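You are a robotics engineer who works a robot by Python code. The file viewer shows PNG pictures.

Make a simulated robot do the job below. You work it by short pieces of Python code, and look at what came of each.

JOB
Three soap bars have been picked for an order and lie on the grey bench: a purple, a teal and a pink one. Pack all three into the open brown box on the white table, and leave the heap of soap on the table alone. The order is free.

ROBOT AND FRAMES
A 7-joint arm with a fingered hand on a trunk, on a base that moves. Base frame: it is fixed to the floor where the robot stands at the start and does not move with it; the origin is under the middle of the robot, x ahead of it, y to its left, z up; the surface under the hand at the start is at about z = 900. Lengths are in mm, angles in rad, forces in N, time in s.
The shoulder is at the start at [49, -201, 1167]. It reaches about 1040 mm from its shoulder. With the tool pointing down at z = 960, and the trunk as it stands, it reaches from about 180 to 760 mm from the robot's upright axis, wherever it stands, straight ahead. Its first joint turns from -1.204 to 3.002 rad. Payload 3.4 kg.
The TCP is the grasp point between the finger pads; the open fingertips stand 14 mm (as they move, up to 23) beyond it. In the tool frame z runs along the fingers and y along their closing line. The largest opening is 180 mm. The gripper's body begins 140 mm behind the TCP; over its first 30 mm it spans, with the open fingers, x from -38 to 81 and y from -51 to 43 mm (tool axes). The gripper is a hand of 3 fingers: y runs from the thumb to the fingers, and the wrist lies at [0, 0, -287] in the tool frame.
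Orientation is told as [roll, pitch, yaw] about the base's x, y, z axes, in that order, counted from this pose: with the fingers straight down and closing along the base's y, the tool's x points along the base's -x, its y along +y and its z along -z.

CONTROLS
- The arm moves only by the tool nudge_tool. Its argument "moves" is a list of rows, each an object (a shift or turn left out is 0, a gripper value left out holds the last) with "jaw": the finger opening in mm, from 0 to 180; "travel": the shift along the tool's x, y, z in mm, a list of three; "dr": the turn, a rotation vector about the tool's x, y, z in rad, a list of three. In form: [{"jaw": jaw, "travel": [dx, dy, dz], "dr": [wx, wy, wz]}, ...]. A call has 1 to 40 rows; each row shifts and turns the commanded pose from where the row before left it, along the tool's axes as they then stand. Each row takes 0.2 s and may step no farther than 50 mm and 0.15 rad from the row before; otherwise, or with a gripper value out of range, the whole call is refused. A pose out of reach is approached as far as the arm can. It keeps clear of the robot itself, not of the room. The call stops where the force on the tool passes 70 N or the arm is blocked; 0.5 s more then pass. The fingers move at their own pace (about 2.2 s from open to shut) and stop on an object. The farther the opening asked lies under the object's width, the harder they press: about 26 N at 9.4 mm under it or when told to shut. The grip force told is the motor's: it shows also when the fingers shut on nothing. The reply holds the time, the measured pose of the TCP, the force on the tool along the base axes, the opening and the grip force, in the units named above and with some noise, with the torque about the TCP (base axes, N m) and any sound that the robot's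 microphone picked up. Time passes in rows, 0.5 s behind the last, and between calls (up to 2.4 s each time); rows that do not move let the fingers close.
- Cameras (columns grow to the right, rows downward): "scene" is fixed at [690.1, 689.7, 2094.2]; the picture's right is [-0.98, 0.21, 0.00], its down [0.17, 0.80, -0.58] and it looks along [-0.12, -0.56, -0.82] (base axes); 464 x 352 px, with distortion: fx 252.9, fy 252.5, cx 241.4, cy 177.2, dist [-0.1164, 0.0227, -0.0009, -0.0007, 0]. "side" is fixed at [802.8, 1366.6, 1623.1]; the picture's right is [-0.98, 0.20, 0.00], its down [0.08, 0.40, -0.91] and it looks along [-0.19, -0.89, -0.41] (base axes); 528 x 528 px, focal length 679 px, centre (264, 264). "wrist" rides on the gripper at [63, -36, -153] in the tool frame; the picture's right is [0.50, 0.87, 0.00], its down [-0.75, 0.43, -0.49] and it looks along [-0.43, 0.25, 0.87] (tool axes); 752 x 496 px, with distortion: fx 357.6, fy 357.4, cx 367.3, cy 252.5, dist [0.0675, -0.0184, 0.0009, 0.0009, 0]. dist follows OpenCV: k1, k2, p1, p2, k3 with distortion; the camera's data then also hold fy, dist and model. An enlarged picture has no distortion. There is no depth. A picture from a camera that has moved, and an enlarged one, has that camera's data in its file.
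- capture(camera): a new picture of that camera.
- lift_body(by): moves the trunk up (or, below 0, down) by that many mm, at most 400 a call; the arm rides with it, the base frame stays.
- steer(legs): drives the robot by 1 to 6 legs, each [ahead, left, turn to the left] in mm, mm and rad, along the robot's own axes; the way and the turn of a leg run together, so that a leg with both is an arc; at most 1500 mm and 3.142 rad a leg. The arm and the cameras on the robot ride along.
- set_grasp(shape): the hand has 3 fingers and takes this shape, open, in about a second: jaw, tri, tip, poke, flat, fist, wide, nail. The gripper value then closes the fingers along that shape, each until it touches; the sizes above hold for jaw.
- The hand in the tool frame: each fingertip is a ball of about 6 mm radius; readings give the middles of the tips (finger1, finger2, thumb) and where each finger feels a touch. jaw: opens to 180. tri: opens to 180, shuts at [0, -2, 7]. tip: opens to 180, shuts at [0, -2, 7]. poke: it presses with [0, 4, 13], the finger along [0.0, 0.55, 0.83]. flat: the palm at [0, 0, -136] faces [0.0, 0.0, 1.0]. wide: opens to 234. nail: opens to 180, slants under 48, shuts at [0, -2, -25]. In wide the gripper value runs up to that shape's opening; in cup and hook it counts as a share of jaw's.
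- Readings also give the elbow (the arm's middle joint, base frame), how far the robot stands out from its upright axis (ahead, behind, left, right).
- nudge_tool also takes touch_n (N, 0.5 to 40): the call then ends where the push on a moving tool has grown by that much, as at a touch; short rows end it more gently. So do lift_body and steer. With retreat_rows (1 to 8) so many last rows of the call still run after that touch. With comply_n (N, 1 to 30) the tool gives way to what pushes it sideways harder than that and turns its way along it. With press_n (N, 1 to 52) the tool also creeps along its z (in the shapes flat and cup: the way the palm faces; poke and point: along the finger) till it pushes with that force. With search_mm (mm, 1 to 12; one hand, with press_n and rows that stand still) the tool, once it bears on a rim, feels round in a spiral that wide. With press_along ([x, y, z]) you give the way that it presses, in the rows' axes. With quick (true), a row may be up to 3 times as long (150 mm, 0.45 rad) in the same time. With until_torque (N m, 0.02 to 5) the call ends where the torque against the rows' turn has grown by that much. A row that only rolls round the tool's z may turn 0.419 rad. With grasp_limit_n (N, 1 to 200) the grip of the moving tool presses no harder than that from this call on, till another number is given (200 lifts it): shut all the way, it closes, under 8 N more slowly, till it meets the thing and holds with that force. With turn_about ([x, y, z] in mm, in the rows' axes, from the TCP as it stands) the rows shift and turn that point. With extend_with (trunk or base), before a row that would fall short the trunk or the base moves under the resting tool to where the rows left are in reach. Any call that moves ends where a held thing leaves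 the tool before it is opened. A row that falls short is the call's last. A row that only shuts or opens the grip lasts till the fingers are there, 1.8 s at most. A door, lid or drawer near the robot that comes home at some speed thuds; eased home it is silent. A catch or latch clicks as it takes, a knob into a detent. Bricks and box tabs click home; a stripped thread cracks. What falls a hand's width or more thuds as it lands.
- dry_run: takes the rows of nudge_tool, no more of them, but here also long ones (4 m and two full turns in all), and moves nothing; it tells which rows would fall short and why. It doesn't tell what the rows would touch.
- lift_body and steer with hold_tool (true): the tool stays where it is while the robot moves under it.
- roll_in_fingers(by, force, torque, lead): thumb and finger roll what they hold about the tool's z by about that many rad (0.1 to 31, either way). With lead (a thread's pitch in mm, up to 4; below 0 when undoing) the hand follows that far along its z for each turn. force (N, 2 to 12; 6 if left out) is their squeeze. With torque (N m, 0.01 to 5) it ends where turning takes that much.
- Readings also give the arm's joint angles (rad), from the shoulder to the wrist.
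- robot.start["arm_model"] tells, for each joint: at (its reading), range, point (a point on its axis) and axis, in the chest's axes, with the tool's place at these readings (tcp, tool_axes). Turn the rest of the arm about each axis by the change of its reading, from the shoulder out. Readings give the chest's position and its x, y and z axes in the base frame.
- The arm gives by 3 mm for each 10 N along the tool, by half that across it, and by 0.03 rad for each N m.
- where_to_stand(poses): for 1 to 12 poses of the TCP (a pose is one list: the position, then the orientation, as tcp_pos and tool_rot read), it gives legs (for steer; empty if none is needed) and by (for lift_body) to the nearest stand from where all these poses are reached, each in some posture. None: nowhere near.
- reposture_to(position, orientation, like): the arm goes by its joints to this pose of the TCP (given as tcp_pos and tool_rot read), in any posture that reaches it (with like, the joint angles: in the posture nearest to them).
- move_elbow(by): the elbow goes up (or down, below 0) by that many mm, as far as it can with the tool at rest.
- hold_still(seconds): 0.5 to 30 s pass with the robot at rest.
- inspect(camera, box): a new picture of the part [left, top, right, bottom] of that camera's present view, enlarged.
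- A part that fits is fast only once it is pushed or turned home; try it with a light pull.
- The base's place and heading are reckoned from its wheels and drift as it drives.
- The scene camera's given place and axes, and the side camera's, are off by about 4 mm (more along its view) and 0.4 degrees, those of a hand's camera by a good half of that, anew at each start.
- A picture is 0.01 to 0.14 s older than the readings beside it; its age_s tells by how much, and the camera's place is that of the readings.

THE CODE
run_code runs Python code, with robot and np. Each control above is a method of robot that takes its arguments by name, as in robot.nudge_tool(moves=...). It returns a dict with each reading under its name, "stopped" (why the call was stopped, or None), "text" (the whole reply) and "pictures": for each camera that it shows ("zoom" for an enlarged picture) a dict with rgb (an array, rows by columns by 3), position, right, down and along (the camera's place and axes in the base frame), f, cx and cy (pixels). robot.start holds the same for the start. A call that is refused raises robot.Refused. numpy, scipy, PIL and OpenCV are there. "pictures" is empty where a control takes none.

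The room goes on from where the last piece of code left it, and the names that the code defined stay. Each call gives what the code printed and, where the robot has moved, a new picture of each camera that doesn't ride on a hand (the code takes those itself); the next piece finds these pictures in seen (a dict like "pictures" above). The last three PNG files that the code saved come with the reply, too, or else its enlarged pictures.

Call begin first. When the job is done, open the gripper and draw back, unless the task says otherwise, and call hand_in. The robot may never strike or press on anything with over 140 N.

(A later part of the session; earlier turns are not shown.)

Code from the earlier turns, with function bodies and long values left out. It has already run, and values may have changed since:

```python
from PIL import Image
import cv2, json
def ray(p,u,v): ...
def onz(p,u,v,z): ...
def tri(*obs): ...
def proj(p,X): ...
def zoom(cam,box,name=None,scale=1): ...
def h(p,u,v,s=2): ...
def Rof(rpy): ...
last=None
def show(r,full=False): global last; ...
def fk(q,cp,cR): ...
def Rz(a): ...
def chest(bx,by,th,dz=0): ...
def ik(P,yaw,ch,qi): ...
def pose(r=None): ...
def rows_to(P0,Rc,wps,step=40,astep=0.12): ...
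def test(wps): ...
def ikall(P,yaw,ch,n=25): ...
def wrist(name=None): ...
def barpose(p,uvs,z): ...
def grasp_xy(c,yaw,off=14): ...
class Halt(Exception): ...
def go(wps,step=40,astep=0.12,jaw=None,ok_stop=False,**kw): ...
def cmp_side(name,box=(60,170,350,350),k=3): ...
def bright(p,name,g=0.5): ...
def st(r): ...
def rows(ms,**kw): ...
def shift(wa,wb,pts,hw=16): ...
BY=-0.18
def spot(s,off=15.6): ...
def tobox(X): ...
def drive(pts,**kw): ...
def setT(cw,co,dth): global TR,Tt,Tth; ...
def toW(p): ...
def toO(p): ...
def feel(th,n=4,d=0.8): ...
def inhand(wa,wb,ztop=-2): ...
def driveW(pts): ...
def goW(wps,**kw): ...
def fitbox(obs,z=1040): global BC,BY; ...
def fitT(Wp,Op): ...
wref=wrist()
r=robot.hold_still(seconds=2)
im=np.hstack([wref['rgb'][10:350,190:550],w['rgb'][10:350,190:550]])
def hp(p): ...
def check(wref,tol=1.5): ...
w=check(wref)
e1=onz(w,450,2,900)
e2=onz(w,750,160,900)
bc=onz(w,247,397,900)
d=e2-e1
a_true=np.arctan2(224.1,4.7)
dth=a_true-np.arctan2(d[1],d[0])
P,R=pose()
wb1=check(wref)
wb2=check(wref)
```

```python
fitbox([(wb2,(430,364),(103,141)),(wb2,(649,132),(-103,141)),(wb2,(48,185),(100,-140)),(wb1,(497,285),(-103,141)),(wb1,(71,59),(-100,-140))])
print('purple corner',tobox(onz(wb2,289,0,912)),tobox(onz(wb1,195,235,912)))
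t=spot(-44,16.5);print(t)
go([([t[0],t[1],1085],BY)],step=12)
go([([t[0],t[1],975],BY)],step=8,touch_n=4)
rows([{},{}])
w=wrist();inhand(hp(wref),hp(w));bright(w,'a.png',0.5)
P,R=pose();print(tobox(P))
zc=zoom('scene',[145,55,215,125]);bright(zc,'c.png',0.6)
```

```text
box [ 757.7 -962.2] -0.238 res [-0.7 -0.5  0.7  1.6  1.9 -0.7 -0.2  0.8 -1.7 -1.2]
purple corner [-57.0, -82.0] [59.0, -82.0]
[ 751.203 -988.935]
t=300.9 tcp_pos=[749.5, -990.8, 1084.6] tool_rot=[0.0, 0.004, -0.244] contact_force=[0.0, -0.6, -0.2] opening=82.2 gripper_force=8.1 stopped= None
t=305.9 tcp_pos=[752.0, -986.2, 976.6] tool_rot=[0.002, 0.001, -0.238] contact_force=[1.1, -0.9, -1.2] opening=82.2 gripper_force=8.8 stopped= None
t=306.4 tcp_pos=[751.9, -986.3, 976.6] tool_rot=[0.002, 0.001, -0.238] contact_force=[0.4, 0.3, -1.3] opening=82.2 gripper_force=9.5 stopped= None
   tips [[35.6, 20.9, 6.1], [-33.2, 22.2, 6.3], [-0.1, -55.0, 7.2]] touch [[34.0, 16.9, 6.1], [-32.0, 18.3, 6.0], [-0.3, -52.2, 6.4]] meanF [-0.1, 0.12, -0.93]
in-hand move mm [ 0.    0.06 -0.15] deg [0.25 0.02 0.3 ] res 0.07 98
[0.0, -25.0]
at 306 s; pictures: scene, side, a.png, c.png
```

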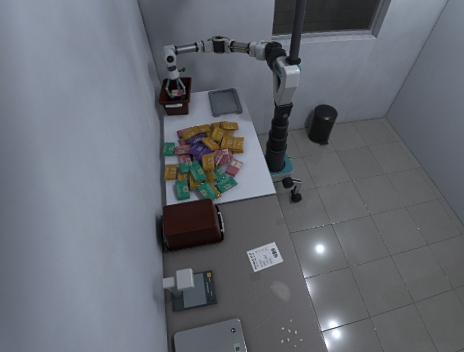

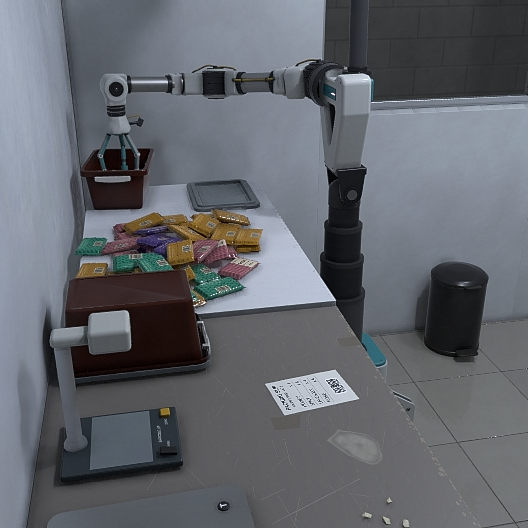

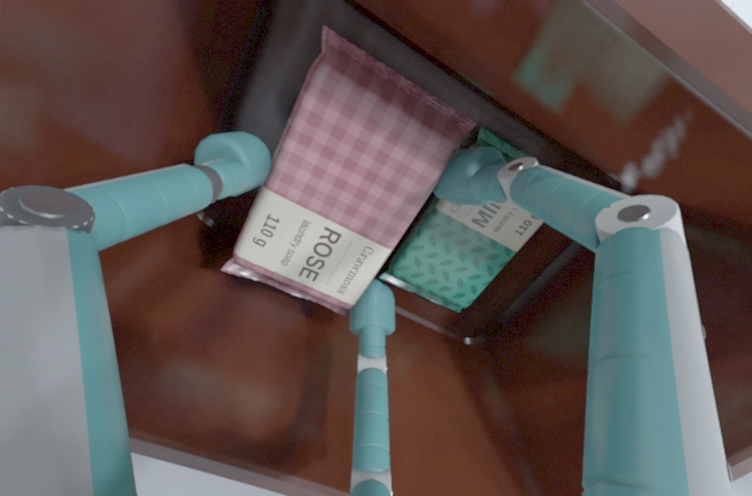

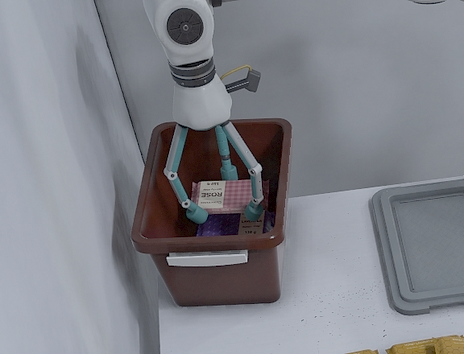

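```python
print('mint corner',tobox(onz(w,381,276,912)),tobox(onz(w,459,313,912)))
t=spot(-45,16.5)
r=go([([t[0],t[1],945],BY)],step=5,touch_n=3)
r=go([([t[0],t[1],922],BY)],step=2,touch_n=2.5,ok_stop=True);st(r)
r=robot.hold_still(seconds=1);show(r);st(r)
w=wrist();bright(w,'a.png',0.5)
zc=zoom('scene',[150,70,205,120]);bright(zc,'c.png',0.6)
```

```text
mint corner [53.0, 17.0] [52.0, 86.0]
t=308.5 tcp_pos=[752.2, -990.5, 943.4] tool_rot=[0.002, 0.001, -0.238] contact_force=[-0.3, 0.0, -2.0] opening=82.2 gripper_force=8.9 stopped= None
t=310.7 tcp_pos=[751.6, -990.2, 932.7] tool_rot=[0.004, 0.003, -0.236] contact_force=[-1.2, -0.4, -0.7] opening=82.3 gripper_force=8.9 stopped= stopped in row 9: the force on the tool changed by as much as was asked; the commanded pose now lies on the row's line, as far along as the tool got
   tips [[34.0, 20.4, 6.5], [-33.2, 22.2, 6.3], [-0.1, -55.0, 7.2]] touch [[34.1, 16.8, 5.7], [-32.4, 18.2, 5.7], [0.0, -52.0, 6.4]] meanF None
t=311.7 tcp_pos=[750.5, -990.4, 933.1] tool_rot=[0.003, -0.003, -0.239] contact_force=[0.4, 0.4, -0.7] opening=82.3 gripper_force=9.0 stopped= None
   tips [[34.0, 20.4, 6.5], [-33.2, 22.2, 6.3], [-0.1, -55.0, 7.2]] touch [[34.1, 17.4, 6.0], [-33.8, 18.3, 5.5], [-0.1, -51.9, 5.9]] meanF [-0.02, 0.0, -0.03]
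at 312 s; pictures: scene, side, a.png, c.png
```

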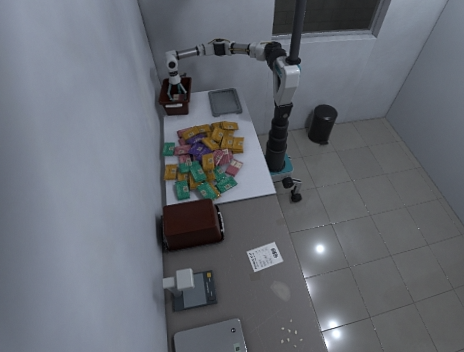

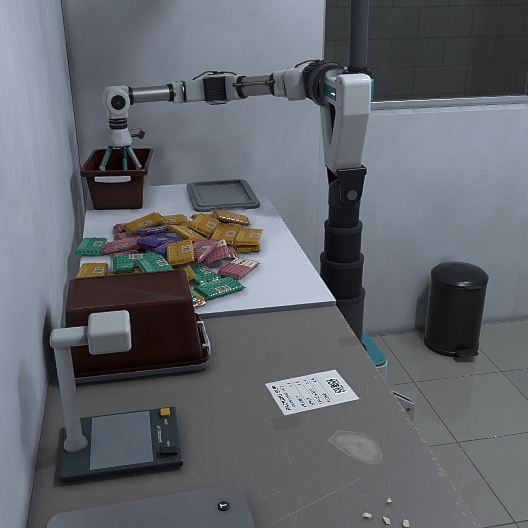

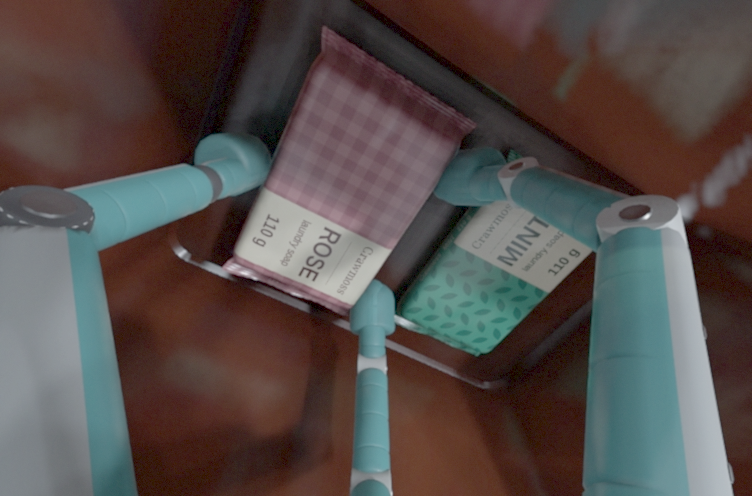

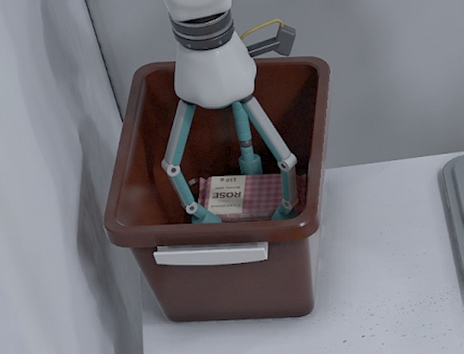

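```python
rows([{'jaw':88},{'jaw':96},{'jaw':104},{},{}])
go([([t[0],t[1],965],BY)],step=6,touch_n=4)
go([([t[0],t[1],1100],BY)],step=25)
t0=spot(45)
go([([t0[0],t0[1],1110],BY)],step=25,jaw=180);rows([{},{},{}])
wbox=wrist();bright(wbox,'a.png',0.55)
zc=zoom('scene',[150,70,205,120]);bright(zc,'c.png',0.55)
```

```text
t=313.6 tcp_pos=[750.1, -990.4, 932.9] tool_rot=[0.003, -0.005, -0.239] contact_force=[-0.3, -0.6, -0.4] opening=105.4 gripper_force=0.1 stopped= None
   tips [[49.9, 29.1, 6.9], [-51.4, 29.7, 7.4], [0.5, -59.2, 7.7]] touch None meanF [-0.11, 0.12, -0.05]
t=315.3 tcp_pos=[750.5, -990.3, 964.2] tool_rot=[-0.002, 0.005, -0.239] contact_force=[0.2, -0.2, -0.6] opening=105.4 gripper_force=0.0 stopped= None
t=317.1 tcp_pos=[750.0, -988.0, 1099.6] tool_rot=[-0.002, -0.002, -0.239] contact_force=[0.5, 0.4, 0.1] opening=105.4 gripper_force=0.1 stopped= None
t=318.5 tcp_pos=[773.5, -904.6, 1112.0] tool_rot=[-0.002, -0.002, -0.239] contact_force=[-0.9, -0.3, 0.0] opening=177.9 gripper_force=0.1 stopped= None
t=319.2 tcp_pos=[772.4, -902.9, 1110.4] tool_rot=[-0.002, -0.002, -0.239] contact_force=[-0.4, -0.1, 0.9] opening=179.6 gripper_force=0.1 stopped= None
   tips [[85.0, 47.7, 7.4], [-83.4, 48.0, 6.4], [-0.4, -96.0, 7.4]] touch None meanF [0.02, -0.11, 0.18]
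at 319 s; pictures: scene, side, a.png, c.png
```

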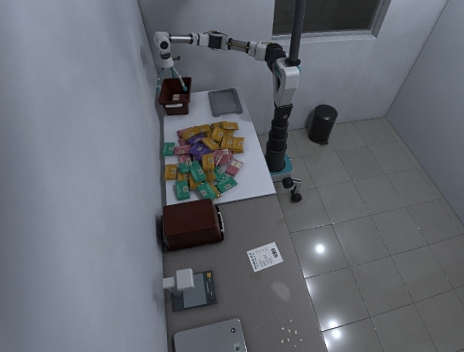

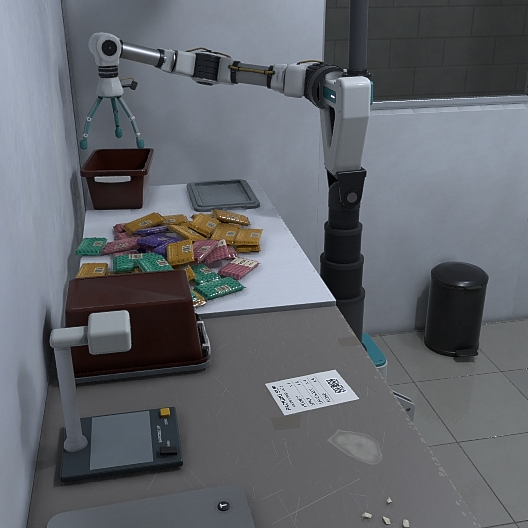

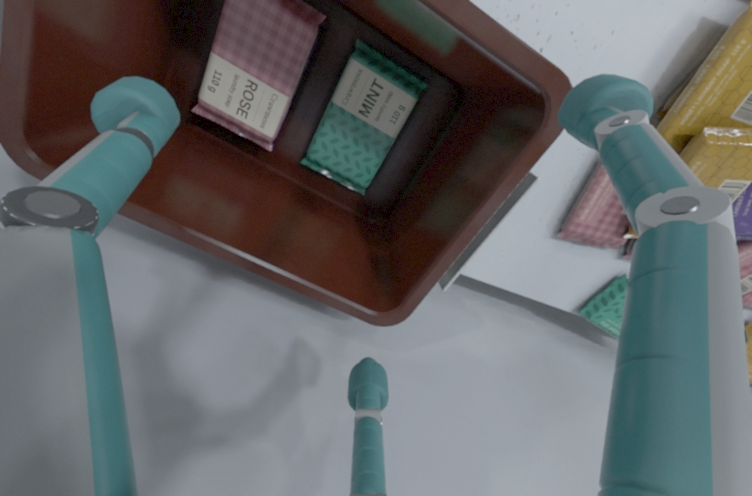

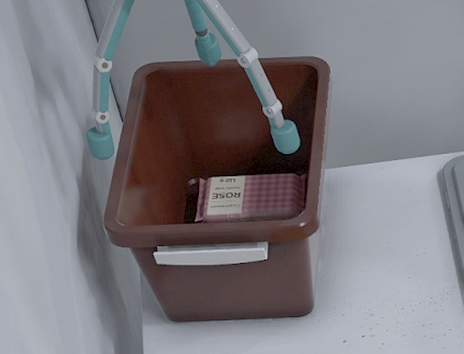

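```python
t0=spot(-150,0)
go([([t0[0]-10,t0[1],1125],BY+0.5)],step=25);rows([{},{}])
w=wrist();uv=proj(w,list(spot(0,0))+[920]);print(uv)
z=zoom('wrist',[int(uv[0]-130),int(max(0,uv[1]-95)),int(uv[0]+130),int(uv[1]+95)]);bright(z,'a.png',0.5)
goW([([590,-760,1150],0.0)],step=30)
driveW([(-120,-565,0)])
a=robot.start['pictures']['side']['rgb'];b=robot.capture(camera='side')['pictures']['side']['rgb']
im=np.hstack([a[130:528,40:420],b[130:528,40:420]]);Image.fromarray(im).resize((1520,796),Image.BICUBIC).save('b.png')
zz=zoom('scene',[140,60,300,220]);Image.fromarray(np.hstack([np.array(Image.open('z1.png')),zz['rgb']])).resize((1392,531),Image.BICUBIC).save('c.png')
```

```text
t=321.6 tcp_pos=[714.5, -1110.5, 1124.2] tool_rot=[0.006, 0.002, 0.265] contact_force=[0.4, -1.0, -0.6] opening=179.6 gripper_force=0.1 stopped= None
t=322.1 tcp_pos=[714.4, -1110.6, 1124.4] tool_rot=[0.004, 0.002, 0.263] contact_force=[-0.3, 0.2, 0.1] opening=179.6 gripper_force=0.0 stopped= None
   tips [[85.0, 47.7, 7.4], [-83.4, 48.0, 6.4], [-0.4, -96.0, 7.4]] touch None meanF [0.27, 0.22, 0.02]
[428.821 257.097]
t=325.2 tcp_pos=[541.0, -813.9, 1147.6] tool_rot=[-0.005, 0.001, -0.066] contact_force=[-0.6, 0.4, 0.1] opening=179.6 gripper_force=0.0 stopped= None
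t=328.6 tcp_pos=[286.6, -794.4, 1148.8] tool_rot=[-0.003, -0.002, -0.083] contact_force=[0.2, -0.9, -0.3] opening=179.6 gripper_force=0.0 stopped= None
 base [-147.4, -569.3, -0.088]
  true est [-117. -567.] -0.014
at 329 s; pictures: scene, side, a.png, b.png, c.png
```

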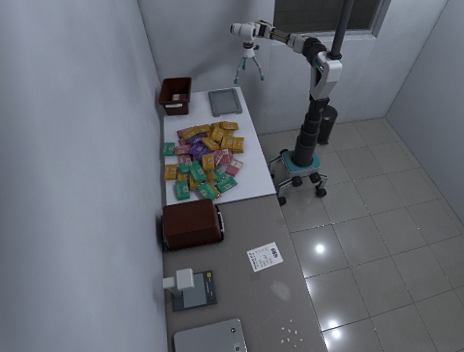

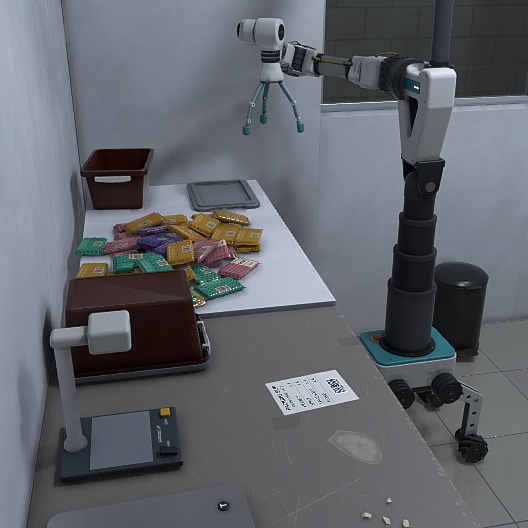

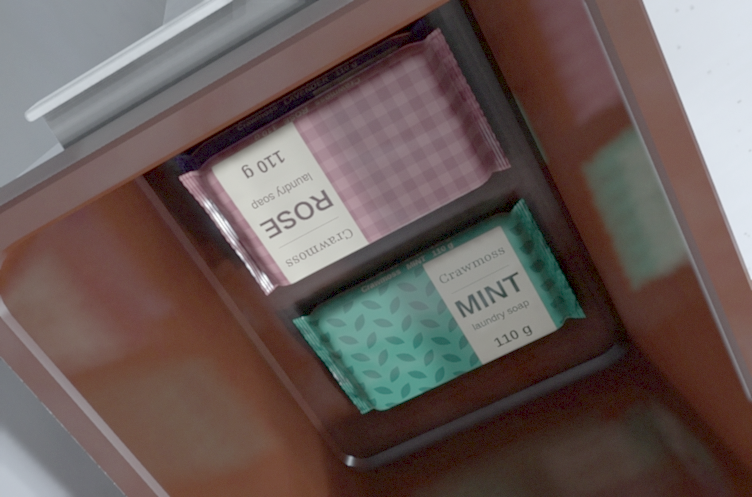

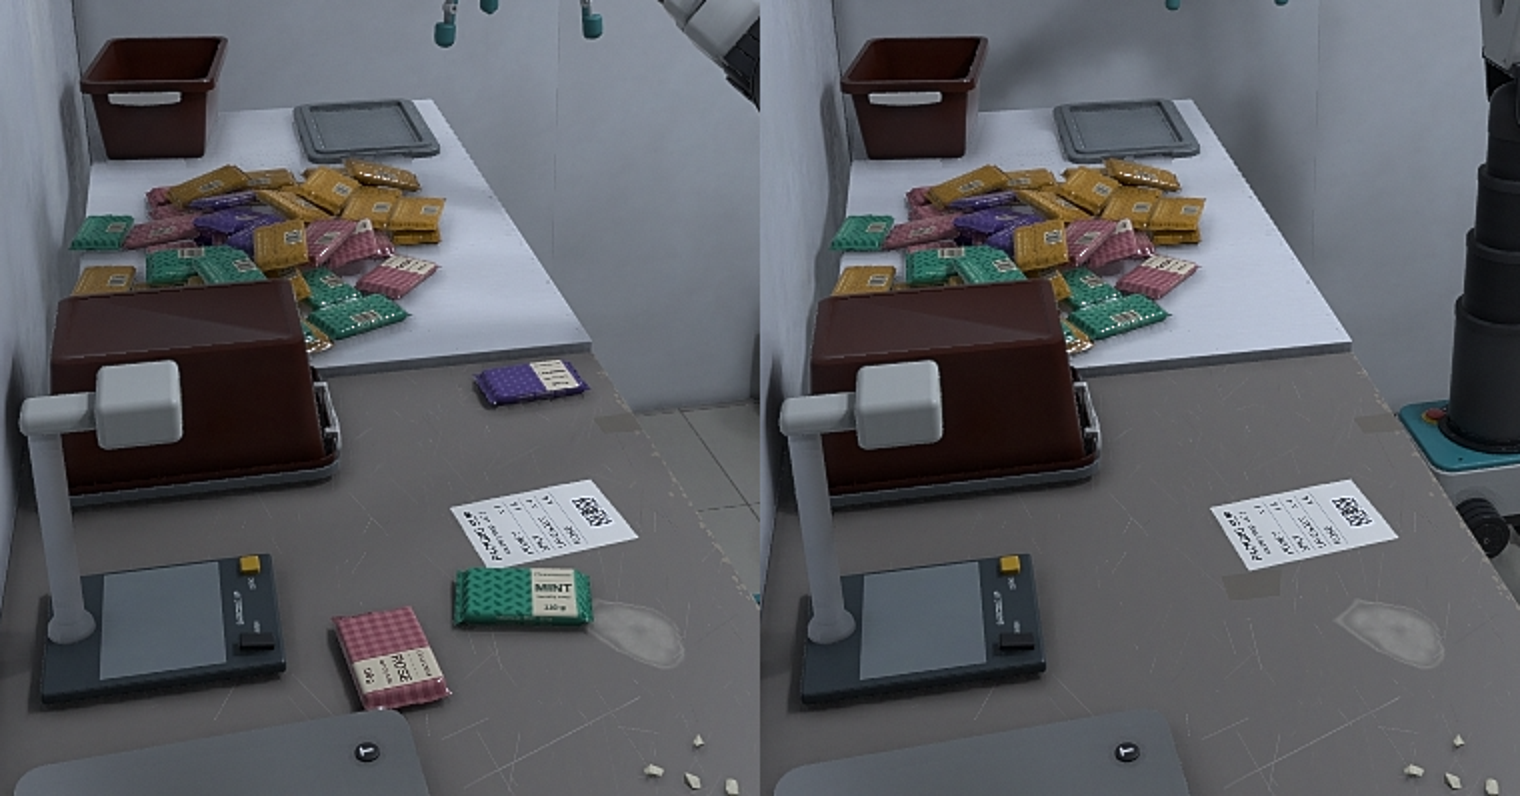

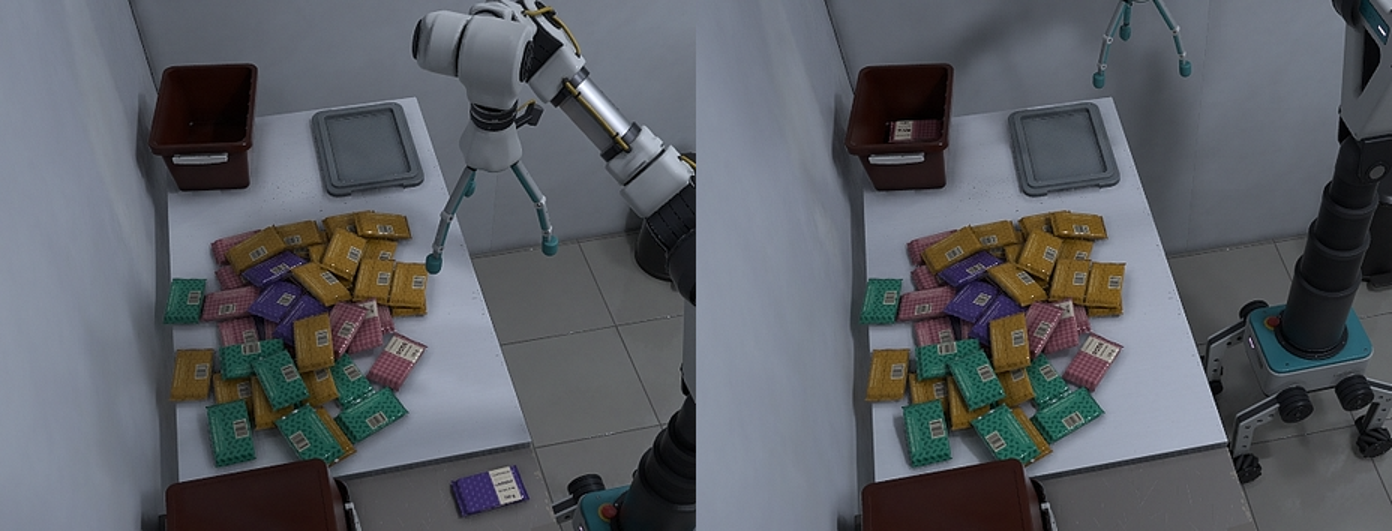

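Request:
hand_in()

```text
Handed in.
```

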